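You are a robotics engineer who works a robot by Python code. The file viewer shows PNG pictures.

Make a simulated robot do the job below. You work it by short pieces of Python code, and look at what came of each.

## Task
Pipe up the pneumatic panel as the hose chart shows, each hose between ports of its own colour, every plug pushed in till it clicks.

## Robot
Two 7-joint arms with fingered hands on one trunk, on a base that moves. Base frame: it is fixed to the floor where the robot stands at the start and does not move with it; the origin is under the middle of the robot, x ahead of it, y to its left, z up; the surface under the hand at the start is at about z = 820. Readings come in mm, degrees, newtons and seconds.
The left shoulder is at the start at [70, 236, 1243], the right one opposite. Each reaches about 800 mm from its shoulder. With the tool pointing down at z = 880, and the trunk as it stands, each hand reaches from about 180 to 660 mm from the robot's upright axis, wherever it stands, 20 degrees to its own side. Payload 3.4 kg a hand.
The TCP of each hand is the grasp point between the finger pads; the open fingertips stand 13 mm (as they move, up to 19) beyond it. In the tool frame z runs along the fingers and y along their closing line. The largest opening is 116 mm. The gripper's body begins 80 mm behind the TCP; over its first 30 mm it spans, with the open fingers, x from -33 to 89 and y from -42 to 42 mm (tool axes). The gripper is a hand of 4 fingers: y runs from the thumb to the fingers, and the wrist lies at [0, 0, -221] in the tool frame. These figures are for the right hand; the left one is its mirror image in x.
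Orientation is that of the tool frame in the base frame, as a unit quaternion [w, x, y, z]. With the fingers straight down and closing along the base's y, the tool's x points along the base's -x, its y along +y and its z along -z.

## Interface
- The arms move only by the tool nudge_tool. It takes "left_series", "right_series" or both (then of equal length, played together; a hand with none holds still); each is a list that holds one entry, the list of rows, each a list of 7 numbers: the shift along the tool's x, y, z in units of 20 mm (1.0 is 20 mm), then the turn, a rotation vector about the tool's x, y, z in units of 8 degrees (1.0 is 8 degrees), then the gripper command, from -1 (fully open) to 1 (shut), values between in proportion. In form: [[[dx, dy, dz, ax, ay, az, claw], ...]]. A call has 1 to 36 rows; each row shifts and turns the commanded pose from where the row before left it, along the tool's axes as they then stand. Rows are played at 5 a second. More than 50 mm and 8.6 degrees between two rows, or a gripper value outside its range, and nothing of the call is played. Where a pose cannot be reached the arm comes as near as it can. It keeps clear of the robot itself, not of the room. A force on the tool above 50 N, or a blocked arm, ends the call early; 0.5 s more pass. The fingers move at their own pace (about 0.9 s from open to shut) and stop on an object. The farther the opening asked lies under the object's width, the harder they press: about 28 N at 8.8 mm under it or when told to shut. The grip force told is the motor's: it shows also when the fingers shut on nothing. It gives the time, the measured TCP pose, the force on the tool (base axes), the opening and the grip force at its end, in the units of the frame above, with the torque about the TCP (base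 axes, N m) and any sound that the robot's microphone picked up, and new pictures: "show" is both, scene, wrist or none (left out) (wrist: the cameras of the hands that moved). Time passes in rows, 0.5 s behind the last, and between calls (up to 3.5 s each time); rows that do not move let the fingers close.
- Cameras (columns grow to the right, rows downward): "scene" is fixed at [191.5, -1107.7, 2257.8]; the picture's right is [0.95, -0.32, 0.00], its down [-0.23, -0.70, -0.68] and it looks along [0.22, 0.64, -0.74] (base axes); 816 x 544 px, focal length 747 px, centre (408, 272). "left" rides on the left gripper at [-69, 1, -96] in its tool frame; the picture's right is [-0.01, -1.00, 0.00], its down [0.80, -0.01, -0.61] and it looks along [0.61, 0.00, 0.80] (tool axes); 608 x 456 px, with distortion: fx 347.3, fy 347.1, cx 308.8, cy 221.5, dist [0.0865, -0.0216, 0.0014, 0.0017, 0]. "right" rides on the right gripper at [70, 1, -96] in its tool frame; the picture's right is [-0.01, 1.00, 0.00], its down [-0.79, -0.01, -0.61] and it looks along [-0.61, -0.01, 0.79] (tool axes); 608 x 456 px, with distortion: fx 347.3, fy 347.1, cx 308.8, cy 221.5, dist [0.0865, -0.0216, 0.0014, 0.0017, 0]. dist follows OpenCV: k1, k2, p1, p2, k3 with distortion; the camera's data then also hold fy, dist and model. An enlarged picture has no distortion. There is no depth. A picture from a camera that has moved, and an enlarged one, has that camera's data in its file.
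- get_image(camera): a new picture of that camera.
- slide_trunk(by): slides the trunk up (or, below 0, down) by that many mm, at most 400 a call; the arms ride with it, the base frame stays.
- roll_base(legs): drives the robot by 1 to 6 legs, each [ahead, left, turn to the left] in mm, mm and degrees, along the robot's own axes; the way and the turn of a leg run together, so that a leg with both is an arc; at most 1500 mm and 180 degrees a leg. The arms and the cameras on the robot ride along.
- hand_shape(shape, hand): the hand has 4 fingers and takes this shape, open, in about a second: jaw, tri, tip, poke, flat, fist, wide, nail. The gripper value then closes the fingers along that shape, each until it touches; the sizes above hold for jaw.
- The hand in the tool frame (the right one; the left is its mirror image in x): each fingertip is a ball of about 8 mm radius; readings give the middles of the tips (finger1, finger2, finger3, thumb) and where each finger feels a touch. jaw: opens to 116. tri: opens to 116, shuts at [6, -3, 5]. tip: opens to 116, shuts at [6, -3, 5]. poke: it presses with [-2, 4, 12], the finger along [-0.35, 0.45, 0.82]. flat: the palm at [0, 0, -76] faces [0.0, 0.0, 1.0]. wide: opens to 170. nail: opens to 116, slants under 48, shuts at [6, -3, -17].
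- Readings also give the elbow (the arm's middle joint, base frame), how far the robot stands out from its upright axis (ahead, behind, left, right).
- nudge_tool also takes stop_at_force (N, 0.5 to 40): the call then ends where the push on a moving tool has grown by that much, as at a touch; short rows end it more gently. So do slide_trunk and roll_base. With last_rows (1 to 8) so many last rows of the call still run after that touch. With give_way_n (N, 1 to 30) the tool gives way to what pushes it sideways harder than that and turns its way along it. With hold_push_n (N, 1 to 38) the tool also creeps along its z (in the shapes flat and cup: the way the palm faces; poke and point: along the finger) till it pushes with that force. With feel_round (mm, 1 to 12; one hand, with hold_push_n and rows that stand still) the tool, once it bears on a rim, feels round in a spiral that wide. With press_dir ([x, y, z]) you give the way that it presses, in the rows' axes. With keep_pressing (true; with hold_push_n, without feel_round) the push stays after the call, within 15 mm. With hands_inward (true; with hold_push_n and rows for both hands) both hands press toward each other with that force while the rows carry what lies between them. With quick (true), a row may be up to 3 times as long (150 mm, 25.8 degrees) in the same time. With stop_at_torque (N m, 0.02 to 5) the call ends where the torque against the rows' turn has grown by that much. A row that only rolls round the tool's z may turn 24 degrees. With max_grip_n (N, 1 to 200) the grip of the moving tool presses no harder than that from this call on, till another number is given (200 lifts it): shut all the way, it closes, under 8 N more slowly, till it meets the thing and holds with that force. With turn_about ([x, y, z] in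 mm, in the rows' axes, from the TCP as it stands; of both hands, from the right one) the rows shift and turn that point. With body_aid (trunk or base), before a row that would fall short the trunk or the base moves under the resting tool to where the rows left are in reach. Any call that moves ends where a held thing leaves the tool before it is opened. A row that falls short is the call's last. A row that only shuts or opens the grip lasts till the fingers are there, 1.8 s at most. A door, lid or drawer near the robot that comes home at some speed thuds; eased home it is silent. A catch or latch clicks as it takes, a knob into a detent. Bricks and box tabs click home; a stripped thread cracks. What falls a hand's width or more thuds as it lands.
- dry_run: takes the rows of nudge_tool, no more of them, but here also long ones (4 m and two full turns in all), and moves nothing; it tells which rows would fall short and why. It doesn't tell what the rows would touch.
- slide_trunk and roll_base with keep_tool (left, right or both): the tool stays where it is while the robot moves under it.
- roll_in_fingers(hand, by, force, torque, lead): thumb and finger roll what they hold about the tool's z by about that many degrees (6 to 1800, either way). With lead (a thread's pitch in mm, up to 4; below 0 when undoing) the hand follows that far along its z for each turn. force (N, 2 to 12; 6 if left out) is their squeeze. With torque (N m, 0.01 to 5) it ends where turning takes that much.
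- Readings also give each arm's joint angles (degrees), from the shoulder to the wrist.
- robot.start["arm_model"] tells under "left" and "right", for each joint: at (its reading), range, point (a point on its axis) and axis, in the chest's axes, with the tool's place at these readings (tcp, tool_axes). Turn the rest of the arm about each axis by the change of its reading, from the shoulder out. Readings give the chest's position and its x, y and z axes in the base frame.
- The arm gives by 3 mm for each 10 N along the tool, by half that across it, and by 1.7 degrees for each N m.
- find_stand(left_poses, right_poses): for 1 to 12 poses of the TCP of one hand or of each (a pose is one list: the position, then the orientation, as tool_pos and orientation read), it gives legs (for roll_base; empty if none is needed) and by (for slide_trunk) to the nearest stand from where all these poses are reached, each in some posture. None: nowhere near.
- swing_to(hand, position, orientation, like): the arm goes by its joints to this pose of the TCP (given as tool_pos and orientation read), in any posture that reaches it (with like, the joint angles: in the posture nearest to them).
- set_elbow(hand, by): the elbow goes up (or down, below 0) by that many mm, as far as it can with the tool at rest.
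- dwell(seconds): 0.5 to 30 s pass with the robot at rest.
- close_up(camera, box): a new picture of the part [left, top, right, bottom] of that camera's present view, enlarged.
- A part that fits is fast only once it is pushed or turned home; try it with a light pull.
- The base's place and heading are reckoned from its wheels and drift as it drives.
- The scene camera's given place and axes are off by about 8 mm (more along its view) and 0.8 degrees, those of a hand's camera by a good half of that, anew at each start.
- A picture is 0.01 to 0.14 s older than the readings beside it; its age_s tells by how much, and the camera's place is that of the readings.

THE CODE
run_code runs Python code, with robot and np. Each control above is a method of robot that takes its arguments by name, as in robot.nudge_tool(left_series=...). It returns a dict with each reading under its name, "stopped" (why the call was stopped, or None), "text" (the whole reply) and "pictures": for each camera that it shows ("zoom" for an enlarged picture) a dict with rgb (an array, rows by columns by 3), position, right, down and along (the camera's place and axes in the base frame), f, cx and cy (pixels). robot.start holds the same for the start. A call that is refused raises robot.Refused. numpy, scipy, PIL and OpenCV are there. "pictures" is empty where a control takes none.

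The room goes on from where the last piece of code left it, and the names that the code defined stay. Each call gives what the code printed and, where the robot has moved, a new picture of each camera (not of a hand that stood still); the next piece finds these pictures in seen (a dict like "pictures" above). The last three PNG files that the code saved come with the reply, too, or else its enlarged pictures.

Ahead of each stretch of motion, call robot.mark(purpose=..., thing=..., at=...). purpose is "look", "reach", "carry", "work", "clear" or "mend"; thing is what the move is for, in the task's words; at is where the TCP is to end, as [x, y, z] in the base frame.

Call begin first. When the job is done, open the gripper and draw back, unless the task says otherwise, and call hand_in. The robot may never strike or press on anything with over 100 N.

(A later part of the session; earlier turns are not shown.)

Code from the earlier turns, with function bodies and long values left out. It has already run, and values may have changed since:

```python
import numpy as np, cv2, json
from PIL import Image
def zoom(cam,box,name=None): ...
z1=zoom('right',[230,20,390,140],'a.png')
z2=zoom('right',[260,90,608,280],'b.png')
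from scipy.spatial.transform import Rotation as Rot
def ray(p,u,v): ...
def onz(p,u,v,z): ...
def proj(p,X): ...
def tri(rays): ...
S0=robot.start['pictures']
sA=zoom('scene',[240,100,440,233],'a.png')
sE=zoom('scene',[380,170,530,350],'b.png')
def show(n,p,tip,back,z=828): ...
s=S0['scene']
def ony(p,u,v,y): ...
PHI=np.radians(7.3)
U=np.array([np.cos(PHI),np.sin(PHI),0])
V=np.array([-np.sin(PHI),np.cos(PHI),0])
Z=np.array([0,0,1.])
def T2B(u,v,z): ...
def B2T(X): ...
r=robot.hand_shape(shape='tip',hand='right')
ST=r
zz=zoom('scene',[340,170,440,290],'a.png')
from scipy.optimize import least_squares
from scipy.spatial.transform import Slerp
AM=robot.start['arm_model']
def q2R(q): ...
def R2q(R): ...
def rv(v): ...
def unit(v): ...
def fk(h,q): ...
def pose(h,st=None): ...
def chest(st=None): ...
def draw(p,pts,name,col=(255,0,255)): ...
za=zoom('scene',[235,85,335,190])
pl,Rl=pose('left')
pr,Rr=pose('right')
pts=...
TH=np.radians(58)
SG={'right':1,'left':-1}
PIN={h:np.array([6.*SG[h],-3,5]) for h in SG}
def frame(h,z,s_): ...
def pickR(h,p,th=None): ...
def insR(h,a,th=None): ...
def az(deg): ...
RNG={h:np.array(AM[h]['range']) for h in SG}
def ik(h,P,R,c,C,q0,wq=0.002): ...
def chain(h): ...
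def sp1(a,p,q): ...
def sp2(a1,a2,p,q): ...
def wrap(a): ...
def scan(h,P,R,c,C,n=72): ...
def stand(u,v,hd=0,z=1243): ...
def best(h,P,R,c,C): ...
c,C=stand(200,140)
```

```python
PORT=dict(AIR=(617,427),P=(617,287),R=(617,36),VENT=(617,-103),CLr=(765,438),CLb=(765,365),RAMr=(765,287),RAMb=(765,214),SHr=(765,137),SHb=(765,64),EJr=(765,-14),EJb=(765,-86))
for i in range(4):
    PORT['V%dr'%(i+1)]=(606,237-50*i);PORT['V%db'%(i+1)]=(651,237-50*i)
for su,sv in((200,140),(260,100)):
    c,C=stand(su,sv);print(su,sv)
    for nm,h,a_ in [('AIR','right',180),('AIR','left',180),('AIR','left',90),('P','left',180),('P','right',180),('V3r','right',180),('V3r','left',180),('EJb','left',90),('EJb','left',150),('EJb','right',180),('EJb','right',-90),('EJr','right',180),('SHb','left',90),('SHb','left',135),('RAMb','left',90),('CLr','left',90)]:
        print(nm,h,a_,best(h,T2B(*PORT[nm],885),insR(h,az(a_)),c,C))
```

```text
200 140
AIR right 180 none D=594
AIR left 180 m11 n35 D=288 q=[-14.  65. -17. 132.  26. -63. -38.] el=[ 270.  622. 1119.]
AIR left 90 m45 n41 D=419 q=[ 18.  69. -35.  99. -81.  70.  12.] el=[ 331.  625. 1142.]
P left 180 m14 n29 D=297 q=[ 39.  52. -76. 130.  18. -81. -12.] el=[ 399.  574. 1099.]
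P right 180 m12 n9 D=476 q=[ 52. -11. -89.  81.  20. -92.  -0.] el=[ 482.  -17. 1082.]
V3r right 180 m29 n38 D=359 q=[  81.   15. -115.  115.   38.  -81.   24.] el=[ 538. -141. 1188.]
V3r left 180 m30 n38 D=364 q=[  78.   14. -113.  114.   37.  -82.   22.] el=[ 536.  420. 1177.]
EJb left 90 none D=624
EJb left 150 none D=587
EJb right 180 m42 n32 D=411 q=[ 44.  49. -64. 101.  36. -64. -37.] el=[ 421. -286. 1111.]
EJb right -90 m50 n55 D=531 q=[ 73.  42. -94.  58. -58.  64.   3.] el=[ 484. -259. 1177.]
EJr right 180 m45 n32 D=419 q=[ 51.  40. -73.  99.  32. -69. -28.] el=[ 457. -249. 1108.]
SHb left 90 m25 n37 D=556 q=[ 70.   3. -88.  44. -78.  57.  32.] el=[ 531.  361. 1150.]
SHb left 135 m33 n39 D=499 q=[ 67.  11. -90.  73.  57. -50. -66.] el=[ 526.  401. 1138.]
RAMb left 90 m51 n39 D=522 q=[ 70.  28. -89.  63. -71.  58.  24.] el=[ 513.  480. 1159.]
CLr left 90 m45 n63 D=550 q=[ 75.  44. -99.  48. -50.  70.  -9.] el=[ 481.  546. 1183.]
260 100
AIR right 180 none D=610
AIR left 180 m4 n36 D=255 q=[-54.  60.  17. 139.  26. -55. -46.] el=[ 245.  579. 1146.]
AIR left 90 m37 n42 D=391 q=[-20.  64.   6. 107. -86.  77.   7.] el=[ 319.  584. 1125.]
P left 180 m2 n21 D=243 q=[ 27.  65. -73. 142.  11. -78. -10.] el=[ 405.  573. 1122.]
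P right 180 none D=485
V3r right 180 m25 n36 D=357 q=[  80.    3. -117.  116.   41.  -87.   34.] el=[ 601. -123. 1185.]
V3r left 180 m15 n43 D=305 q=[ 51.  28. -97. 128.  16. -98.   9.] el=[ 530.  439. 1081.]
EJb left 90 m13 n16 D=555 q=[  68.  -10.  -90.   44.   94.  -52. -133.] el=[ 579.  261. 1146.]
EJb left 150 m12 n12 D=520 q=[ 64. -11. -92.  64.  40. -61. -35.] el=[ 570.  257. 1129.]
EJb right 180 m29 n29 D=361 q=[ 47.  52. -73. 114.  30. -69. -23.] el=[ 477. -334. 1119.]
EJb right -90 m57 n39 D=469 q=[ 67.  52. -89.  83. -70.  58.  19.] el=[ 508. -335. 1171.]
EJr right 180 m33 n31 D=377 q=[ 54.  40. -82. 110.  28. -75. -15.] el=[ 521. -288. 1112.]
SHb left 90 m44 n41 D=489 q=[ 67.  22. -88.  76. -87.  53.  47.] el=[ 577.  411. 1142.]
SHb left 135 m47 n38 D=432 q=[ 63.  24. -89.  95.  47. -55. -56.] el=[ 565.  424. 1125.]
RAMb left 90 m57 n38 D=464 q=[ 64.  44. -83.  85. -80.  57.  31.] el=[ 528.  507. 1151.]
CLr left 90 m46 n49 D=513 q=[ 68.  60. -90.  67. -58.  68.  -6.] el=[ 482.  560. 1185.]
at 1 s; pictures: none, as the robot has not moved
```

```python
for n,uv,z in [('R top front L',(292,101),870),('R top front R',(369,92),870),('R foot',(278,85),828),('plate corner',(16,104),828),('Rport',(325,171),870),('4b',(399,209),870),('2r',(580,131),870),('vent',(108,194),870),('vent top front',(62,127),870),('yel',(30,56),828),('yel hose',(300,18),822),('R top back',(283,240),870)]:
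    print(n,B2T(onz(z2,*uv,z)))
# plug dimensions
for a,b,n in [((130,267),(217,259),'body len'),((92,272),(130,267),'pin len'),((217,259),(245,254),'ferrule'),((172,240),(177,286),'dia'),((112,261),(114,281),'pin dia'),((300,237),(302,252),'hose')]:
    print(n,np.linalg.norm(onz(z1,*a,828)-onz(z1,*b,828)))
print('ring',np.linalg.norm(onz(z2,307,172,870)-onz(z2,344,170,870)))
z4=zoom('right',[400,115,480,185],'a.png')
z5=zoom('right',[245,70,305,110],'b.png')
```

```text
R top front L [558.6   2.2 870. ]
R top front R [559.2  46.6 870. ]
R foot [564.   4. 828.]
plate corner [ 553.5 -166.9  828. ]
Rport [607.5  25.5 870. ]
4b [642.2  76.3 870. ]
2r [601.1 176.7 870. ]
vent [ 605.3 -112.8  870. ]
vent top front [ 556.2 -135.1  870. ]
yel [ 524.2 -151.8  828. ]
yel hose [525.8  17.2 822. ]
R top back [656.5   1.6 870. ]
body len 26.428862988843072
pin len 11.695923059356351
ferrule 8.574532069442727
dia 13.568230671865953
pin dia 5.933920280067463
hose 4.385649697722414
ring 23.169499806239195
at 1 s; pictures: a.png, b.png
```

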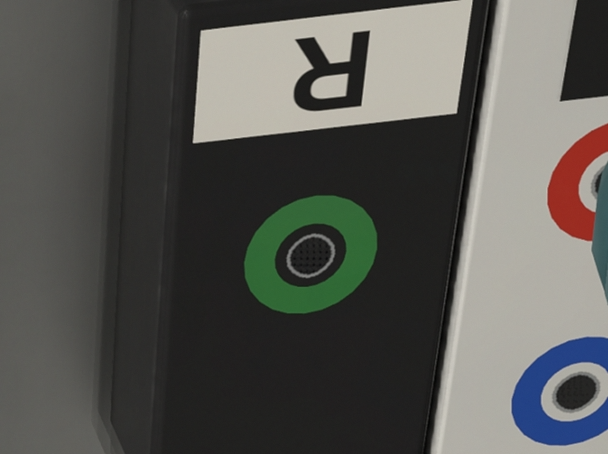

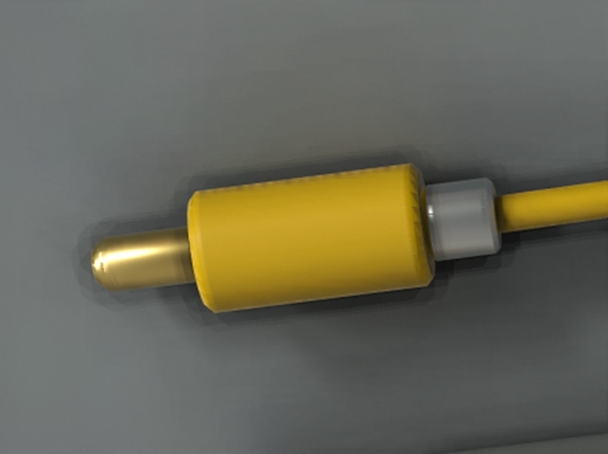

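```python
for su,sv in((200,60),(240,40),(240,90)):
    c,C=stand(su,sv);print(su,sv)
    for nm,h,uv,a_ in [('B3a','right',(497,380),90),('B3b','left',(497,-74),-90),('B3b','right',(497,-74),-90),('R3a','right',(474,203),88),('R3b','left',(470,-250),-90),('R3b','right',(470,-250),-90)]:
        print(' ',nm,h,best(h,T2B(*uv,828),pickR(h,az(a_)),c,C))
    for nm,h,a_ in [('V3b','right',180),('V3b','right',-135),('V3r','right',-135),('EJb','left',135),('EJb','left',180),('EJr','left',135),('EJb','right',180)]:
        print(' ',nm,h,a_,best(h,T2B(*PORT[nm],885),insR(h,az(a_)),c,C))
```

```text
200 60
  B3a right m11 n10 D=523 q=[ 37. -12. -90.  62.  61. -21.  63.] el=[ 431.  -92. 1034.]
  B3b left m43 n41 D=415 q=[ 23.  25. -74. 100.  64. -31.  48.] el=[ 381.  389. 1008.]
  B3b right m11 n6 D=471 q=[  76.  -11. -136.   83.   90. -104.  -79.] el=[ 524. -103. 1158.]
  R3a right m40 n39 D=403 q=[  46.   25. -104.  103.   31.  -15.  102.] el=[ 454. -267. 1058.]
  R3b left m14 n18 D=506 q=[ 32.  -8. -89.  70.  49. -24.  71.] el=[ 416.  229. 1019.]
  R3b right m15 n17 D=374 q=[-26.  -6. -17. 111. 110.  99.   9.] el=[ 177. -136.  988.]
  V3b right 180 m26 n27 D=441 q=[ 59.   4. -92.  92.  27. -88.   1.] el=[ 508. -165. 1101.]
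  V3b right -135 m42 n37 D=410 q=[ 58.  20. -89. 101.  38. -62. -47.] el=[ 501. -242. 1104.]
  V3r right -135 m34 n36 D=379 q=[ 60.  21. -94. 110.  34. -65. -38.] el=[ 501. -248. 1107.]
  EJb left 135 m18 n28 D=535 q=[ 66.  -4. -87.  57.  55. -50. -68.] el=[ 520.  248. 1133.]
  EJb left 180 none D=562
  EJr left 135 m34 n39 D=498 q=[ 67.  11. -90.  73.  57. -50. -66.] el=[ 525.  322. 1138.]
  EJb right 180 m45 n34 D=421 q=[ 67.  40. -92.  98.  39. -63. -18.] el=[ 483. -329. 1154.]
240 40
  B3a right none D=522
  B3b left m36 n39 D=386 q=[ 19.  31. -76. 108.  56. -29.  54.] el=[ 400.  395. 1011.]
  B3b right m7 n4 D=467 q=[  71.  -13. -133.   84.   89. -107.  -73.] el=[ 554. -114. 1139.]
  R3a right m38 n41 D=396 q=[  40.   23. -103.  105.   17.  -20.  111.] el=[ 478. -275. 1038.]
  R3b left m20 n25 D=477 q=[ 26.  -3. -89.  80.  35. -27.  81.] el=[ 435.  236. 1001.]
  R3b right m15 n14 D=362 q=[-34.  -7. -21. 114. 107. 100.  13.] el=[ 184. -150. 1004.]
  V3b right 180 m22 n24 D=433 q=[ 59.  -0. -96.  95.  27. -92.   7.] el=[ 546. -166. 1100.]
  V3b right -135 m38 n35 D=395 q=[ 59.  17. -93. 106.  34. -65. -39.] el=[ 545. -248. 1105.]
  V3r right -135 m31 n33 D=367 q=[ 61.  17. -98. 113.  30. -69. -30.] el=[ 547. -248. 1108.]
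  EJb left 135 m27 n35 D=493 q=[ 67.   5. -92.  75.  51. -52. -55.] el=[ 566.  272. 1136.]
  EJb left 180 m12 n7 D=522 q=[ 64. -11. -92.  63.  34. -75.  -7.] el=[ 550.  197. 1129.]
  EJr left 135 m42 n39 D=456 q=[ 63.  19. -87.  88.  49. -54. -60.] el=[ 551.  340. 1122.]
  EJb right 180 m37 n31 D=391 q=[ 53.  40. -79. 107.  29. -73. -19.] el=[ 498. -349. 1111.]
240 90
  B3a right m19 n26 D=486 q=[ 32.  -3. -91.  77.  42. -24.  79.] el=[ 458. -102. 1013.]
  B3b left m42 n41 D=410 q=[ 22.  22. -80. 102.  49. -29.  63.] el=[ 418.  403. 1001.]
  B3b right m10 n10 D=435 q=[  74.   -5. -135.   94.   87. -104.  -71.] el=[ 568. -100. 1151.]
  R3a right m32 n39 D=371 q=[  48.   31. -111.  112.    3.  -15.  128.] el=[ 490. -263. 1068.]
  R3b left none D=514
  R3b right m16 n17 D=346 q=[-36.  -6. -12. 118. 110.  93.  10.] el=[ 176. -110. 1007.]
  V3b right 180 m29 n32 D=396 q=[  72.    8. -107.  105.   36.  -86.   18.] el=[ 572. -155. 1152.]
  V3b right -135 m30 n38 D=365 q=[ 59.  28. -93. 113.  34. -63. -41.] el=[ 532. -246. 1111.]
  V3r right -135 m23 n37 D=336 q=[ 61.  28. -99. 121.  29. -66. -31.] el=[ 535. -247. 1117.]
  EJb left 135 m16 n22 D=523 q=[ 65.  -6. -90.  62.  50. -53. -58.] el=[ 557.  269. 1131.]
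  EJb left 180 none D=558
  EJr left 135 m32 n38 D=481 q=[ 68.   9. -93.  79.  51. -52. -55.] el=[ 566.  343. 1138.]
  EJb right 180 m34 n29 D=380 q=[ 48.  48. -73. 110.  31. -70. -25.] el=[ 470. -330. 1114.]
at 1 s; pictures: none, as the robot has not moved
```

```python
def upd(r):
    global ST
    ST=r; return r
def brief(r,hs=('left','right')):
    print('t',r['t'],'stopped:',r['stopped'])
    for h in hs:
        print(' ',h,'T',B2T(np.array(r[h+'_tool_pos'])),'F',r[h+'_ft_force'],'M',r[h+'_torque'],'w',r[h+'_gripper_width'],'g',r[h+'_finger_force'],'q',r[h+'_joint angles'])
    known=set(robot.start.keys())
    for k in r:
        if k not in known: print('  *',k,':',r[k])
def goto(u,v,hd=0,**kw):
    x,y,a=ST['robot x, y, heading'];a=np.radians(a);tg=T2B(u,v,0)
    da=PHI+np.radians(hd)-a
    d=rv(-Z*(a+da/2))@(tg-np.array([x,y,0]))
    if abs(da)>1e-3: d=d*(da/2)/np.sin(da/2)
    r=upd(robot.roll_base(legs=[[float(d[0]),float(d[1]),float(np.degrees(da))]],**kw))
    print('base at',B2T(np.array(r['robot x, y, heading'])*[1,1,0]),r['robot x, y, heading'][2]-np.degrees(PHI),r['stopped'])
    return r
robot.mark(purpose='reach',thing='blue hose',at=[float(x) for x in T2B(497,380,828)])
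upd(robot.hand_shape(shape='tip',hand='left'))
r=goto(230,75);brief(r)
```

```text
base at [237.1  72.9   0. ] -8.881784197001252e-16 None
t 4.7 stopped: None
  left T [ 590.8  389.1 1127.7] F [-0.1, 0.6, -0.6] M [0.02, 0.03, 0.01] w 116.0 g 0.1 q [54.5, 76.5, -29.8, 126.6, -80.8, 115.0, -42.1]
  right T [ 720.9   28.1 1139.8] F [1.3, 0.5, -0.1] M [-0.01, -0.03, 0.01] w 115.9 g 0.1 q [85.8, 15.6, -62.8, 83.5, 82.4, -115.3, -24.8]
at 5 s; pictures: scene, right, left
```

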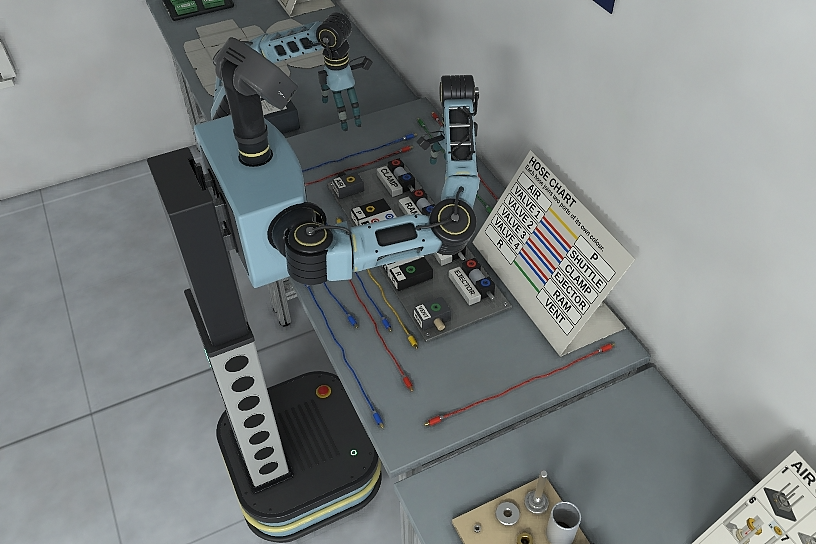

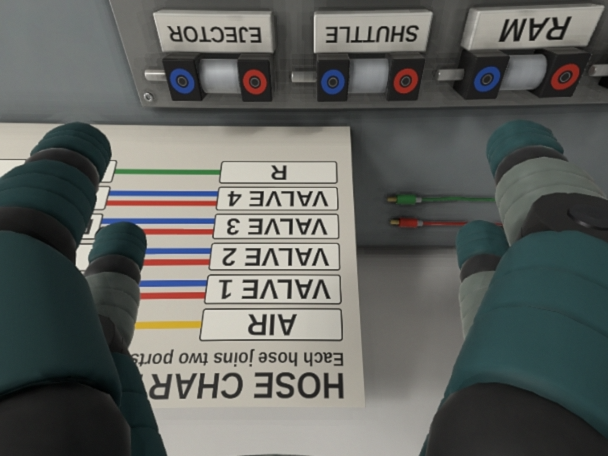

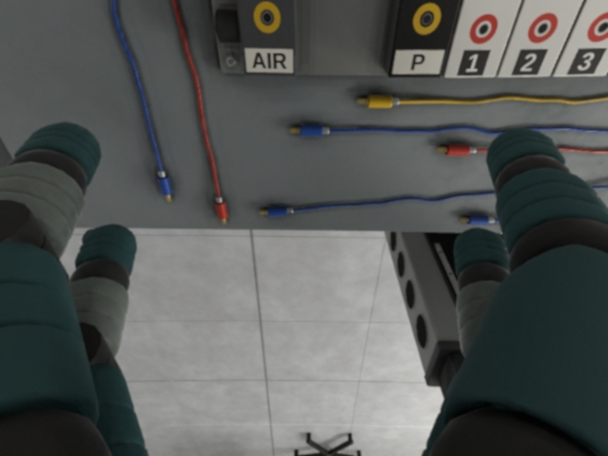

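```python
P1={k:v for k,v in seen.items()};ST1=ST
l1=zoom('left',[230,0,530,225],'a.png')
r1=zoom('right',[140,20,440,245],'b.png')
sH=zoom('scene',[320,140,520,350],'c.png')
L=P1['left'];Rr_=P1['right']
for n,uv,z in [('AIR',(266,17),870),('P',(427,18),870),('V1r',(483,28),870),('V2r',(542,27),870),('B3a tip',(290,131),827),('B3a back',(330,131),827),('R3a tip',(438,149),827),('Ya tip',(358,101),827),('B2a tip',(259,211),827),('edge',(200,229),820)]:
    print(n,B2T(onz(L,*uv,z)))
for n,uv,z in [('EJb',(181,81),870),('EJr',(255,81),870),('SHb',(332,81),870),('SHr',(405,80),870),('RAMb',(486,79),870),('RAMr',(566,77),870),('Gb tip',(387,198),827),('R2b tip',(389,223),827),('wall',(400,247),820),('chartBL',(351,127),820)]:
    print(n,B2T(onz(Rr_,*uv,z)))
print('EJb',tri([ray(Rr_,181,81),ray(z2,144,360)]),'EJr',tri([ray(Rr_,255,81),ray(z2,236,352)]))
```

```text
AIR [613.2 426.9 870. ]
P [612.3 287.4 870. ]
V1r [604.1 237.2 870. ]
V2r [603.7 187.5 870. ]
B3a tip [492.4 411.1 827. ]
B3a back [492.7 363.3 827. ]
R3a tip [469.4 230.2 827. ]
Ya tip [528.  333.5 827. ]
B2a tip [374.3 457.8 827. ]
edge [335.8 548.5 820. ]
EJb [ 753.9 -100.8  870. ]
EJr [753.8 -26.7 870. ]
SHb [754.6  50.9 870. ]
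SHr [755.2 123.9 870. ]
RAMb [756.8 202.8 870. ]
RAMr [757.8 277.7 870. ]
Gb tip [924.8 135.5 827. ]
R2b tip [969.2 144.  827. ]
wall [1022.9  169.2  820. ]
chartBL [823.1  79.2 820. ]
EJb (array([760.8,  -4.5, 871.1]), [0.8199782842171807, 0.8199782842170291]) EJr (array([752. ,  67.7, 871. ]), [1.9751642454534106, 1.9751642454534883])
at 5 s; pictures: a.png, b.png, c.png
```

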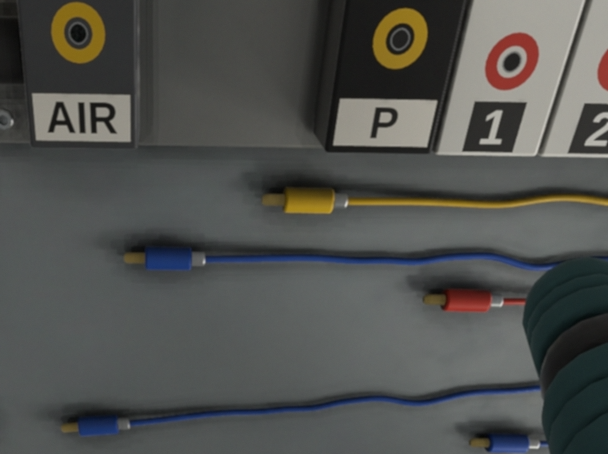

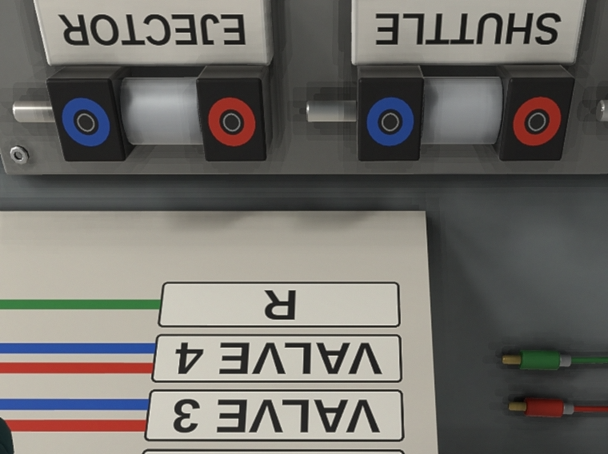

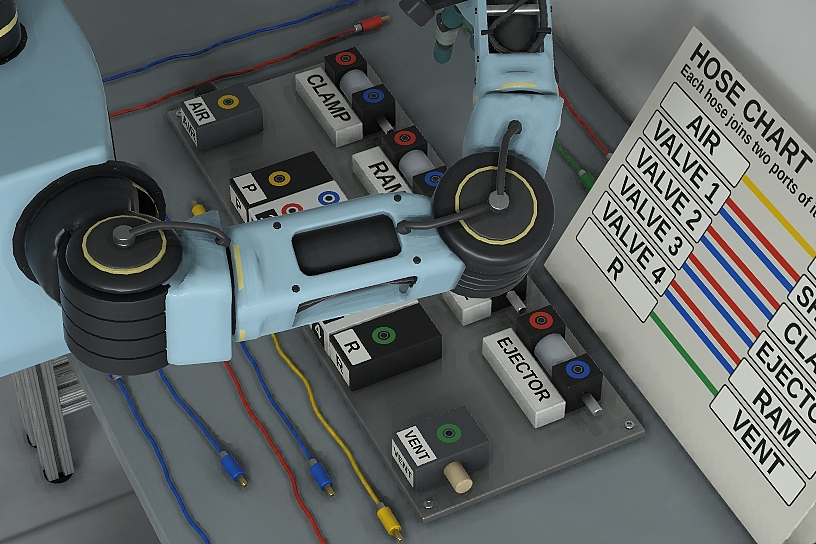

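```python
from scipy.interpolate import PchipInterpolator, CubicSpline
GW={'left':116.,'right':116.}   # commanded opening
def claw(w): return float(np.clip(1-2*w/116.,-1,1))
def dense(h,wps,start=None,N=400):
    """wps: list of (P,R[,w]); smooth path through them"""
    P0,R0=start or pose(h)
    Ps=[P0]+[np.asarray(w[0],float) for w in wps];Rs=[R0]+[w[1] for w in wps]
    ws=[GW[h]]
    for w in wps: ws.append(w[2] if len(w)>2 and w[2] is not None else ws[-1])
    rr=Rot.from_matrix(np.array(Rs))
    seg=[max(np.linalg.norm(Ps[i+1]-Ps[i])/46,np.degrees((rr[i].inv()*rr[i+1]).magnitude())/8,1e-3) for i in range(len(Ps)-1)]
    t=np.r_[0,np.cumsum(seg)];tt=np.linspace(0,t[-1],N)
    if len(Ps)>2:
        Pt=np.array([B2T(p) for p in Ps]);Pd=PchipInterpolator(t,Pt)(tt);Pd=np.array([T2B(*p) for p in Pd])
    else: Pd=Ps[0]+np.outer(tt/t[-1],Ps[1]-Ps[0])
    Rd=Slerp(t,rr)(tt);wd=np.interp(tt,t,ws)
    return Pd,Rd,wd
def cost(Pd,Rd,vmax,wmax):
    ds=np.maximum(np.linalg.norm(np.diff(Pd,axis=0),axis=1)/vmax,np.degrees((Rd[:-1].inv()*Rd[1:]).magnitude())/wmax)+1e-9
    return np.r_[0,np.cumsum(ds)]
def profile(n,ease=True):
    v=np.ones(n)
    if ease and n>=4:
        v[0]=.55;v[-1]=.4;v[-2]=.75
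    return np.r_[0,np.cumsum(v)]/v.sum(),v.sum()
def nrows(c,ease=True):
    n=1
    while profile(n,ease)[1]<c[-1]: n+=1
    return n
def sample(Pd,Rd,wd,c,n,ease=True):
    f,_=profile(n,ease);ix=np.interp(f*c[-1],c,np.arange(len(c)));k=np.arange(len(c))
    P=np.array([np.interp(ix,k,Pd[:,j]) for j in range(3)]).T
    return P,Slerp(k,Rd)(np.clip(ix,0,k[-1])).as_matrix(),np.interp(ix,k,wd)
def torows(P,R,w):
    return [[*map(float,R[i].T@(P[i+1]-P[i])/20),*map(float,np.degrees(Rot.from_matrix(R[i].T@R[i+1]).as_rotvec())/8),claw(w[i+1])] for i in range(len(P)-1)]
def plan(paths,vmax=44,wmax=8.2,ease=True,nmin=1):
    D={h:dense(h,w) for h,w in paths.items()};Cc={h:cost(D[h][0],D[h][1],vmax,wmax) for h in D}
    n=max([nrows(c,ease) for c in Cc.values()]+[nmin])
    Sm={h:sample(*D[h],Cc[h],n,ease) for h in D}
    return {h:torows(*Sm[h]) for h in D},Sm
def dry(rows):
    n=len(next(iter(rows.values())))
    if n>36: print('too many rows',n);return False
    r=robot.dry_run(**{h+'_series':[v] for h,v in rows.items()})
    txt=[l for l in r['text'].split('\n') if 'fingertips' not in l];print(n,'rows;',' | '.join(txt))
    return not any('would fall short' in k for k in r)
def run(rows,Sm=None,quiet=False,**kw):
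    r=upd(robot.nudge_tool(**{h+'_series':[v] for h,v in rows.items()},**kw))
    for h in rows: GW[h]=(1-rows[h][-1][6])*58
    if not quiet: brief(r,list(rows))
    if Sm:
        for h in rows:
            P,R=pose(h);print('  err',h,B2T(P-Sm[h][0][-1]),np.degrees(Rot.from_matrix(R@Sm[h][1][-1].T).magnitude()).round(1))
    return r
def move(paths,check=True,pk={},**kw):
    rows,Sm=plan(paths,**pk)
    if check and not dry(rows): print('NOT RUN');return None
    return run(rows,Sm,**kw)
def tcp(h,G,R): return np.asarray(G,float)-R@PIN[h]
def mark(p,t,at): robot.mark(purpose=p,thing=t,at=[float(round(x,1)) for x in at])
Rp=pickR('right',az(90))
G=T2B(490,380,828)
pre=tcp('right',G,Rp)+T2B(0,-20,50)
rows,Sm=plan({'right':[(pre,Rp,34)]})
dry(rows)
```

```text
14 rows; every row is in reach
at 5 s; pictures: scene
```

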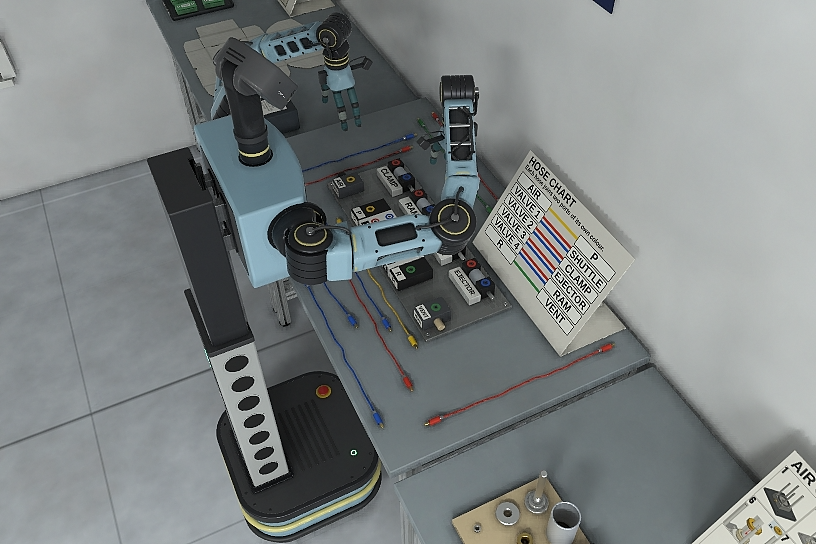

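```python
pre=tcp('right',G,Rp)+T2B(0,-25,80)
mark('reach','blue hose plug',tcp('right',G,Rp))
r=move({'right':[(pre,Rp,34)]})
print(r['right_fingertips'],B2T(np.array(r['right_elbow'])))
```

```text
14 rows; every row is in reach
t 8.6 stopped: None
  right T [490.4 344.8 906.8] F [-0.2, -0.1, -0.8] M [0.01, 0.02, 0.03] w 32.7 g 0.0 q [33.5, 2.6, -84.5, 96.3, 37.5, -38.2, 85.3]
  * right joints allow a turn about the tool's z of : [90.0, -360.0]
  err right [-2.6 -2.8  1.2] 0.4
[[19.2, 25.2, 5.2], [-18.9, 25.3, 4.2], [-18.7, -24.7, 4.6], [18.7, -25.4, 4.8]] [ 459.9 -147.7 1015.6]
at 9 s; pictures: scene, right
```

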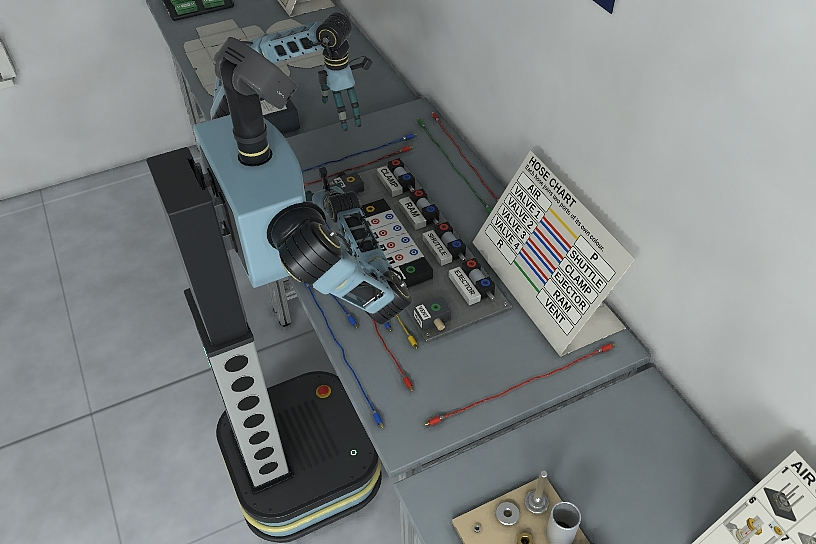

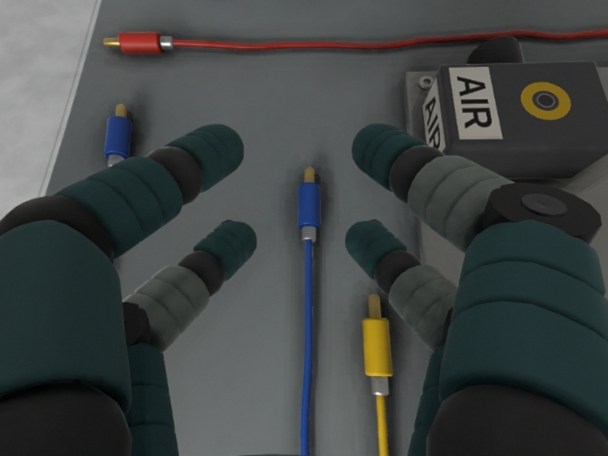

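```python
P2=dict(seen);ST2=ST
pc=seen['right'];P,R=pose('right')
def camtool(p,h,st=None):
    P,R=pose(h,st);return R.T@(p['position']-P),R.T@np.array([p['right'],p['down'],p['along']]).T
print(camtool(pc,'right'));np.set_printoptions(precision=3);print(camtool(pc,'right')[1]);np.set_printoptions(precision=1)
def onx(p,h,u,v,x):
    P,R=pose(h);o,d=ray(p,u,v);o=R.T@(o-P);d=R.T@d;return o+d*(x-o[0])/d[0]
for n,uv,x in [('f1 tip',(381,150),19),('f1 dip',(412,172),19),('f1 knuckle',(535,245),19),('th tip',(216,152),19),('th dip',(177,176),19),('th knuckle',(55,240),19),('f2 tip',(366,241),-19),('f2 dip',(398,272),-19),('f3 tip',(237,241),-19),('f3 dip',(203,272),-19),('f3 kn',(125,330),-19)]:
    print(n,onx(pc,'right',*uv,x))
zt=zoom('right',[170,100,430,295])
im=zt['rgb'].copy()
for a in ST['right_fingertips']:
    X=P+R@np.array(a);u,v=proj(zt,X);d=(X-zt['position'])@zt['along']
    cv2.circle(im,(int(u),int(v)),int(8*zt['f']/d),(255,0,255),1)
Image.fromarray(im).resize((1216,912),Image.LANCZOS).save('a.png')
zp=zoom('right',[260,160,360,250],'b.png')
za=zoom('right',[500,65,590,135],'c.png')
sI=zoom('scene',[330,170,470,300])
```

```text
(array([ 69.8,   2.1, -94.7]), array([[-0. , -0.8, -0.6],
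       [ 1. , -0. , -0. ],
       [ 0. , -0.6,  0.8]]))
[[-0.009 -0.796 -0.605]
 [ 1.    -0.007 -0.006]
 [ 0.001 -0.605  0.796]]
f1 tip [19.  25.1 10.6]
f1 dip [19.  31.7 -4.2]
f1 knuckle [ 19.   49.8 -36.6]
th tip [ 19.  -28.8  10.1]
th dip [ 19.  -36.8  -5.5]
th knuckle [ 19.  -54.6 -33.9]
f2 tip [-19.   23.6   9.3]
f2 dip [-19.   32.5  -7.5]
f3 tip [-19.  -27.1   9.8]
f3 dip [-19.  -36.3  -6.9]
f3 kn [-19.  -53.2 -30.2]
at 9 s; pictures: a.png, b.png, c.png
```

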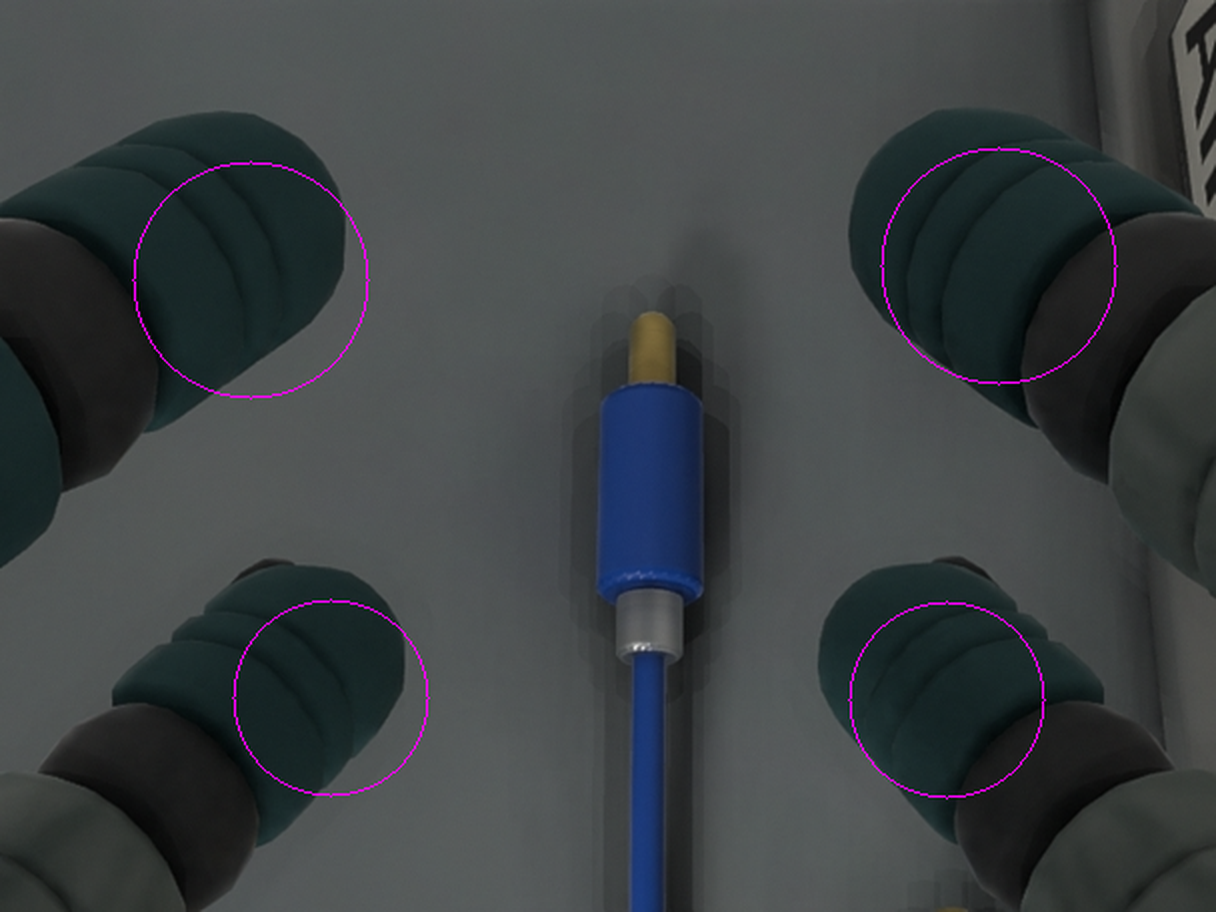

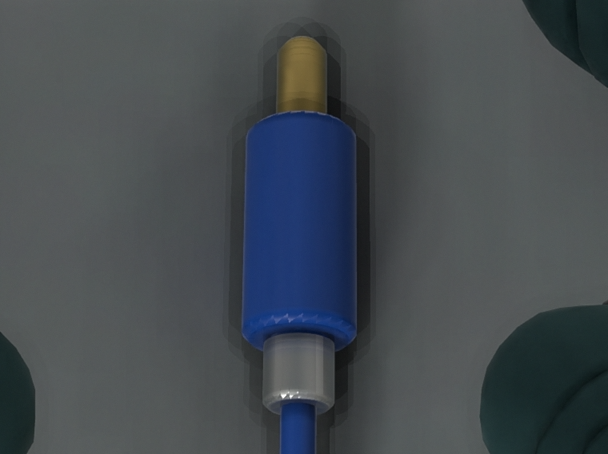

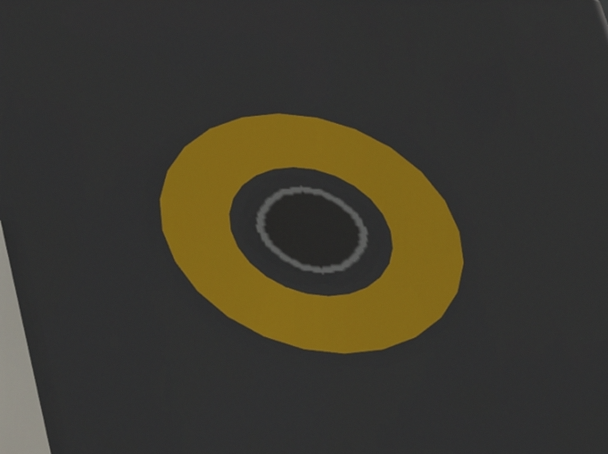

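```python
COL={n:('y' if n in('AIR','P') else 'g' if n in('R','VENT') else n[-1]) for n in PORT}
def cscore(rgb,c):
    a=rgb.astype(float);r,g,b=a[...,0],a[...,1],a[...,2];s_=r+g+b+30
    return {'r':(r-np.maximum(g,b))/s_,'b':(b-np.maximum(r,g))/s_,'y':(np.minimum(r,g)-b)/s_,'g':(g-np.maximum(r,b))/s_}[c]
def cdiff(rgb,c):
    a=rgb.astype(float);r,g,b=a[...,0],a[...,1],a[...,2]
    return {'r':r-np.maximum(g,b),'b':b-np.maximum(r,g),'y':np.minimum(r,g)-b,'g':g-np.maximum(r,b)}[c]
def projN(p,X):
    X=np.asarray(X,float)-p['position'];d=X@p['along'];x=X@p['right']/d;y=X@p['down']/d
    if 'dist' in p:
        k1,k2,p1,p2,k3=p['dist']; r2=x*x+y*y; s_=1+k1*r2+k2*r2*r2+k3*r2**3
        x,y=x*s_+2*p1*x*y+p2*(r2+2*x*x), y*s_+p1*(r2+2*y*y)+2*p2*x*y
        return p['f']*x+p['cx'],p['fy']*y+p['cy']
    return p['f']*x+p['cx'],p['f']*y+p['cy']
def ortho(p,c,half,res):
    g=np.arange(-half,half+1e-6,res);a,b=np.meshgrid(g,g)
    X=c+(-b)[...,None]*U+(-a)[...,None]*V     # up = +u, left = +v
    u,v=projN(p,X)
    return cv2.remap(p['rgb'],u.astype(np.float32),v.astype(np.float32),cv2.INTER_LINEAR,borderValue=(0,0,0)),g
from scipy.ndimage import map_coordinates, gaussian_filter
from scipy.signal import fftconvolve
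def ringfit(p,c,col,search=16,r0=11.6):
    res=.2;im,g=ortho(p,c,search+18,res);sc=np.clip(cdiff(im,col),0,None)*(cscore(im,col)>.06)
    k=np.arange(-15,15.01,res);rr=np.hypot(*np.meshgrid(k,k));K=((rr<r0)&(rr>6.5))*1.-((rr>r0+.6)&(rr<r0+3))*1.-(rr<5.5)*1.
    cc=fftconvolve(np.minimum(sc,np.percentile(sc,97)),K,'same');m=np.hypot(*np.meshgrid(g,g))<search;cc[~m]=-1e18
    iy,ix=np.unravel_index(cc.argmax(),cc.shape);x0,y0=g[ix],g[iy]
    sc=gaussian_filter(np.clip(cdiff(im,col),0,None),1)
    for it in range(2):
        pts=[];rs=np.arange(8,15,.1)
        lv=np.percentile(map_coordinates(sc,[(y0+9*np.sin(np.arange(72)*np.pi/36)-g[0])/res,(x0+9*np.cos(np.arange(72)*np.pi/36)-g[0])/res],order=1),75)
        for t in np.arange(72)*np.pi/36:
            pr=map_coordinates(sc,[(y0+rs*np.sin(t)-g[0])/res,(x0+rs*np.cos(t)-g[0])/res],order=1)
            hi=pr[:15].mean();lo=pr[-12:].mean()
            if hi<.6*lv or lo>.4*hi or hi<8:continue
            j=np.argmax(pr<(hi+lo)/2)
            if j>0: pts.append([x0+rs[j]*np.cos(t),y0+rs[j]*np.sin(t)])
        if len(pts)<18:return None
        pts=np.array(pts)
        f=least_squares(lambda q:np.r_[np.hypot(*(pts-q[:2]).T)-q[2],.3*(q[2]-r0)],[x0,y0,r0],loss='cauchy',f_scale=.15)
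        x0,y0,rad=f.x
    inl=int((np.abs(f.fun[:-1])<.35).sum())
    return c-y0*U-x0*V,rad,inl
sJ=zoom('scene',[355,150,505,250]);sK=zoom('scene',[370,230,520,330],'a.png')
SP={}
for n in PORT:
    for p in (sJ,sK,sH,sE,sA):
        c=T2B(*PORT[n],868);u,v=proj(p,c)
        if not(20<u<796 and 20<v<524):continue
        f=ringfit(p,c,COL[n],10)
        if f and f[2]>55: SP[n]=B2T(f[0]);print(n,SP[n],round(f[1],2),f[2]);break
for nm,p in (('start r',S0['right']),('P1 r',P1['right']),('P2 r',P2['right']),('P1 l',P1['left'])):
    for n in PORT:
        c=T2B(*PORT[n],870)+(T2B(-9,-10,0) if nm[-1]=='r' else 0);u,v=proj(p,c)
        if not(10<u<598 and 10<v<446) or (c-p['position'])@p['along']<30:continue
        f=ringfit(p,c,COL[n],12)
        if f:print(nm,n,B2T(f[0]),round(f[1],2),f[2])
```

```text
AIR [616.1 426.1 868. ] 11.56 72
P [616.4 286.8 868. ] 11.47 72
R [616.8  35.1 868. ] 11.54 72
VENT [ 617.  -103.8  868. ] 11.47 72
CLr [764.6 437.3 868. ] 11.59 72
CLb [764.7 365.1 868. ] 11.61 72
RAMr [764.9 286.9 868. ] 11.63 72
RAMb [765.  214.6 868. ] 11.62 72
SHr [765.2 136.3 868. ] 11.62 72
SHb [765.3  64.1 868. ] 11.63 72
EJr [765.4 -14.2 868. ] 11.62 72
EJb [765.5 -86.5 868. ] 11.62 72
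V1r [608.5 235.8 868. ] 11.35 72
V1b [650.7 236.3 868. ] 11.37 72
V2r [608.6 185.9 868. ] 11.37 72
V2b [650.8 186.4 868. ] 11.38 72
V3r [608.6 135.9 868. ] 11.38 72
V3b [650.9 136.4 868. ] 11.38 72
V4r [608.7  86.  868. ] 11.38 72
V4b [650.9  86.5 868. ] 11.39 72
start r R [606.9  25.5 870. ] 11.75 72
start r VENT [ 605.4 -113.   870. ] 11.56 72
start r SHb [757.4  49.2 870. ] 12.06 53
start r EJr [756.3 -29.8 870. ] 12.01 72
start r EJb [ 755.5 -102.7  870. ] 12.01 72
start r V2r [600.7 176.3 870. ] 11.36 72
start r V2b [643.1 175.7 870. ] 11.58 36
start r V4r [599.4  76.6 870. ] 11.45 30
start r V4b [641.6  76.1 870. ] 11.27 57
P1 r RAMr [757.4 276.3 870. ] 11.85 72
P1 r RAMb [756.7 203.3 870. ] 11.86 72
P1 r SHr [755.9 124.2 870. ] 11.81 72
P1 r SHb [755.3  51.4 870. ] 11.83 72
P1 r EJr [754.4 -27.4 870. ] 11.8 72
P1 r EJb [ 753.8 -100.   870. ] 11.81 72
P2 r AIR [607.9 420.5 870. ] 11.38 72
P1 l AIR [613.1 426.3 870. ] 11.52 72
P1 l P [611.8 287.7 870. ] 11.7 72
P1 l V1r [603.4 236.9 870. ] 11.19 72
P1 l V2r [603. 187. 870.] 11.23 72
at 9 s; pictures: a.png
```

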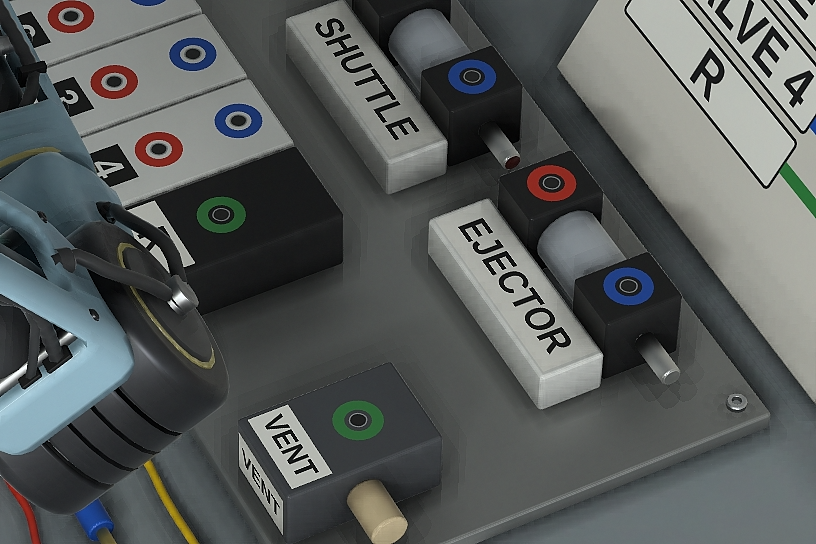

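```python
NAMES=list(PORT)
MOD={}
for i in range(4):
    MOD['V%dr'%(i+1)]=(0,75-50*i);MOD['V%db'%(i+1)]=(42,75-50*i)
MOD.update(P=(8,125.7),R=(8,-125.7),AIR=(8,264.7),VENT=(8,-264.7))
for i,n in enumerate(['CL','RAM','SH','EJ']):
    MOD[n+'r']=(156,14.3+225+36-150*i);MOD[n+'b']=(156,14.3+225-36-150*i)
GRP={n:(2 if n in('AIR','VENT') else 0 if n[0]=='V' or n in('P','R') else 1) for n in NAMES}
OBS=[];FOBS=[];STAND=1
def camM(p): return np.array([p['right'],p['down'],p['along']]).T
def addobs(cam,p,n,X,rad,stand):
    c=camM(p).T@(X-p['position']);OBS.append((cam,stand,np.array(p['position']),camM(p),n,c*11.5/rad if cam!='scene' else c))
CAL={c:np.zeros(6) for c in('left','right','scene')}
def fix(p,cam):
    q=dict(p);M=camM(p);d=CAL[cam];q['position']=p['position']+M@d[:3];M=M@rv(np.radians(d[3:]))
    q['right'],q['down'],q['along']=M.T;q['raw']=p;return q
for n in NAMES: addobs('scene',s,n,T2B(*SP[n]),11.5,0)
for cam,p,st_ in (('right',S0['right'],0),('right',P1['right'],1),('right',P2['right'],1),('left',P1['left'],1)):
    for n in PORT:
        c=T2B(*PORT[n],870)+(T2B(-9,-10,0) if cam=='right' else 0);u,v=proj(p,c)
        if not(10<u<598 and 10<v<446) or (c-p['position'])@p['along']<30:continue
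        f=ringfit(p,c,COL[n],12)
        if f and f[2]>50: addobs(cam,p,n,f[0],f[1],st_)
P,R=pose('right',ST2)
# fingertip bearings (picture frame of the zoom), tool frame points
MOUNT={h:camtool(S0[h],h,robot.start) for h in SG}
print(MOUNT['right'][0],MOUNT['left'][0])
for a,uv in zip([(19,25.1,5),(-19,25.1,5),(-19,-25.1,5),(19,-25.1,5)],[(967,225),(916,660),(308,662),(228,229)]):
    FOBS.append(('right',np.array(a,float),np.array([(uv[0]/2-zt['cx'])/zt['f'],(uv[1]/2-zt['cy'])/zt['f']])))
XS=None
def unpack(x):
    ns=STAND+1
    return dict(left=x[0:6],right=x[6:12],scene=x[12:18]),x[18:21],x[21:21+40].reshape(20,2),x[61:61+3*ns].reshape(ns,3)
def portpos(n,zs,dp,pp):
    i=NAMES.index(n);a,b=np.array(MOD[n])+dp[i];t=np.radians(pp[2])
    return T2B(pp[0]+a*np.cos(t)-b*np.sin(t),pp[1]+a*np.sin(t)+b*np.cos(t),zs[GRP[n]])
def solve(verbose=True):
    global XS,PP
    x0=np.r_[np.zeros(18),870,870,870,np.zeros(40),604,158,0] if XS is None else XS
    while len(x0)<61+3*(STAND+1): x0=np.r_[x0,x0[-3:]]
    cams=np.array([['left','right','scene'].index(o[0]) for o in OBS]);sts=np.array([o[1] for o in OBS])
    Op=np.array([o[2] for o in OBS]);OM=np.array([o[3] for o in OBS]);Oi=np.array([NAMES.index(o[4]) for o in OBS]);Oc=np.array([o[5] for o in OBS])
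    Md=np.array([MOD[n] for n in NAMES]);Gi=np.array([GRP[n] for n in NAMES]);dist=np.linalg.norm(Oc,axis=1)
    def f(x,parts=False):
        cal,zs,dp,pp=unpack(x);ab=(Md+dp)[Oi];t=np.radians(pp[sts,2])
        X=np.outer(pp[sts,0]+ab[:,0]*np.cos(t)-ab[:,1]*np.sin(t),U)+np.outer(pp[sts,1]+ab[:,0]*np.sin(t)+ab[:,1]*np.cos(t),V)+np.outer(zs[Gi[Oi]],Z)
        D=x[:18].reshape(3,6);Rc=np.array([rv(np.radians(d[3:])) for d in D])
        c=np.einsum('nji,nj->ni',OM,X-Op)-D[cams,:3];c=np.einsum('nji,nj->ni',Rc[cams],c)
        e=(c[:,:2]/c[:,2:]-Oc[:,:2]/Oc[:,2:])*Oc[:,2:]
        ed=(np.linalg.norm(c,axis=1)-dist)*(cams<2)
        if parts:return e,ed
        sg=np.where(cams<2,.35+.0015*dist,.25)
        res=[(e/sg[:,None]).ravel(),ed/(.02*dist)]
        for cam,a,xy in FOBS:
            d=cal[cam];cc=rv(np.radians(d[3:])).T@(MOUNT[cam][1].T@(a-MOUNT[cam][0])-d[:3]);res.append((cc[:2]/cc[2]-xy)*cc[2]/np.array([.4,1.]))
        res+=[x[:12]/np.tile([3,3,3,.35,.35,.35],2),x[12:18]/[6,6,10,.6,.6,.6],dp.ravel()/.4,(zs-zs.mean())/4,(np.diff(pp,axis=0)/[5,5,.6]).ravel()]
        return np.concatenate(res)
    r=least_squares(f,x0,loss='soft_l1',f_scale=2);XS=r.x
    cal,zs,dp,pp=unpack(XS)
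    for k in CAL:CAL[k]=cal[k].copy()
    PP={n:portpos(n,zs,dp,pp[STAND]) for n in NAMES}
    if verbose:
        e,ed=f(XS,True);sd=np.sqrt(np.diag(np.linalg.pinv(r.jac.T@r.jac)))
        with np.printoptions(precision=2):
            for i,k in enumerate(cal):print(k,cal[k],'+-',sd[6*i:6*i+6])
            print('z',zs,sd[18:21],'panel',pp[-2:],sd[-3:]);print('rms',np.sqrt((e**2).mean()),'last',[(OBS[i][4],e[i].round(1).tolist(),round(ed[i],1)) for i in range(max(0,len(OBS)-6),len(OBS))])
solve()
```

```text
[ 69.6   1.5 -96.4] [-69.5  -0.7 -97.1]
left [ 5.67  4.94 -0.51 -0.28  0.54  0.11] +- [2.48 2.29 1.82 0.34 0.36 0.26]
right [ 1.53  1.27  0.88  0.26  0.41 -0.23] +- [0.49 0.73 0.89 0.23 0.19 0.16]
scene [-8.76  0.37 -6.75 -0.14  0.02  0.74] +- [6.1  3.76 2.79 0.11 0.19 0.26]
z [874.44 873.31 874.33] [1.1  1.13 1.14] panel [[596.96 152.79  -0.51]
 [598.31 152.63  -0.25]] [0.85 0.9  0.19]
rms 0.5204128859016457 last [('EJb', [-0.1, -0.2], np.float64(6.1)), ('AIR', [0.2, -0.3], np.float64(-8.3)), ('AIR', [-0.0, 0.4], np.float64(-0.4)), ('P', [0.4, 0.1], np.float64(6.6)), ('V1r', [0.2, -0.1], np.float64(-10.0)), ('V2r', [-0.2, -0.1], np.float64(-8.8))]
at 9 s; pictures: none, as the robot has not moved
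```

```python
from scipy.spatial import ConvexHull
DIM=dict(rb=7.,lb=26.,rp=3.,lp=12.)
def circ(c,d,r,n=48):
    a=unit(np.cross(d,[.13,.27,.95]));b=np.cross(d,a);t=np.arange(n)*2*np.pi/n
    return c+r*(np.outer(np.cos(t),a)+np.outer(np.sin(t),b))
def parts(F,d,D=None):
    D=D or DIM;rb,lb,rp,lp=D['rb'],D['lb'],D['rp'],D['lp']
    body=np.vstack([circ(F,d,rb-.9),circ(F-.9*d,d,rb),circ(F-(lb-.9)*d,d,rb),circ(F-lb*d,d,rb-.9)])
    pin=np.vstack([circ(F,d,rp),circ(F+(lp-2.2)*d,d,rp),circ(F+(lp-.7)*d,d,rp-.8),circ(F+lp*d,d,rp-1.9)])
    return body,pin
def hull(p,X):
    uv=np.array(projN(p,X)).T;return uv[ConvexHull(uv).vertices]
def sdist(H,Q):
    e=np.roll(H,-1,0)-H;L=np.linalg.norm(e,axis=1);k=L>1e-6;n=np.c_[e[k,1],-e[k,0]]/L[k,None]
    return (Q@n.T-(H[k]*n).sum(1)).max(1)
def edgepts(sc,H,win,n,thr):
    e=np.roll(H,-1,0)-H;L=np.linalg.norm(e,axis=1);cum=np.r_[0,np.cumsum(L)];out=[];t=np.arange(-win-3,win+3.01,.5)
    for s_ in (np.arange(n)+.5)*cum[-1]/n:
        i=np.searchsorted(cum,s_)-1;q=H[i]+e[i]*(s_-cum[i])/L[i];nn=np.array([e[i,1],-e[i,0]])/L[i]
        pr=map_coordinates(sc,[q[1]+t*nn[1],q[0]+t*nn[0]],order=1,mode='nearest');g=pr[:-8]-pr[8:]
        j=g.argmax()
        if g[j]>thr and 0<j<len(g)-1: out.append(q+t[j+4]*nn)
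    return np.array(out).reshape(-1,2)
def plugfit(p,col,F,d,mode='table',name=None,wins=(30,12,5,4),prior=None):
    """F = centre of the body's front face, d = pin direction"""
    sb=gaussian_filter(np.clip(cscore(p['rgb'],col),0,.3),1);sp=gaussian_filter(np.clip(cscore(p['rgb'],'y'),0,.15),1)
    F0=np.array(F,float);d0=unit(d);a=unit(np.cross(Z,d0)) if mode!='hand' else unit(np.cross(d0,p['along']));b=np.cross(d0,a)
    def get(x): return F0+x[:3],unit(d0+a*x[3]+b*x[4])
    x=np.zeros(5);scale=p['f']/((F0-p['position'])@p['along'])
    sg={'table':[50,50,.02,1,.0005],'free':[50,50,50,1,.0005],'free5':[50,50,50,1,1],'hand':[20,20,20,.5,.5]}[mode]
    for win in wins:
        B,Pn=parts(*get(x));Hb,Hp=hull(p,B),hull(p,Pn)
        Qb=edgepts(sb,Hb,win,120,.05);Qp=edgepts(sp,Hp,win,60,.03)
        if len(Qp):Qp=Qp[sdist(Hb,Qp)>4]
        if len(Qb):Qb=Qb[sdist(Hp,Qb)>3] if col=='y' else Qb
        def f(x):
            F_,d_=get(x);B,Pn=parts(F_,d_)
            r=[sdist(hull(p,B),Qb)/scale/.1,x/sg]
            if len(Qp):r.append(sdist(hull(p,Pn),Qp)/scale/.1)
            if prior is not None:r.append(prior(F_,d_))
            return np.concatenate(r)
        r=least_squares(f,x,loss='cauchy',f_scale=max(1.5,win/scale/.1/4),x_scale=[1,1,1,.05,.05],diff_step=None);x=r.x
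    F,d=get(x);B,Pn=parts(F,d);nb=int((np.abs(sdist(hull(p,B),Qb))/scale<.25).sum());npn=int((np.abs(sdist(hull(p,Pn),Qp))/scale<.25).sum()) if len(Qp) else 0
    if name:
        im=cv2.resize(p['rgb'],None,fx=1.5,fy=1.5,interpolation=cv2.INTER_CUBIC)
        for H in(hull(p,B),hull(p,Pn)):cv2.polylines(im,[np.round((H+.5)*1.5*16-8).astype(np.int32)],True,(255,0,255),1,cv2.LINE_AA,4)
        Image.fromarray(im).save(name)
    return F,d,(nb,npn)
def azd(d): return np.degrees(np.arctan2(d@V,d@U))
q=fix(zp,'right')
F0=onz(q,301,130,830)
for mode in('table','free'):
    F,d,n=plugfit(q,'b',F0,V,mode,'a.png');print(B2T(F),azd(d),n)
ql=fix(l1,'left')
Fl,dl,n=plugfit(ql,'b',onz(ql,146,259,830),V,'table','b.png',wins=(8,4,3));print(B2T(Fl),azd(dl),n)
X,e=tri([(ql['position'],unit(Fl-ql['position'])),(q['position'],unit(F-q['position']))]);print(B2T(X),e)
```

```text
[494.8 403.  812.7] 89.36747515089256 (101, 40)
[494.8 403.  812.7] 89.38016619140744 (101, 40)
[487.7 389.1 830. ] 87.77751368370434 (45, 11)
[494.  388.4 843.1] [0.8744115791178328, 0.8744115791178171]
at 9 s; pictures: a.png, b.png
```

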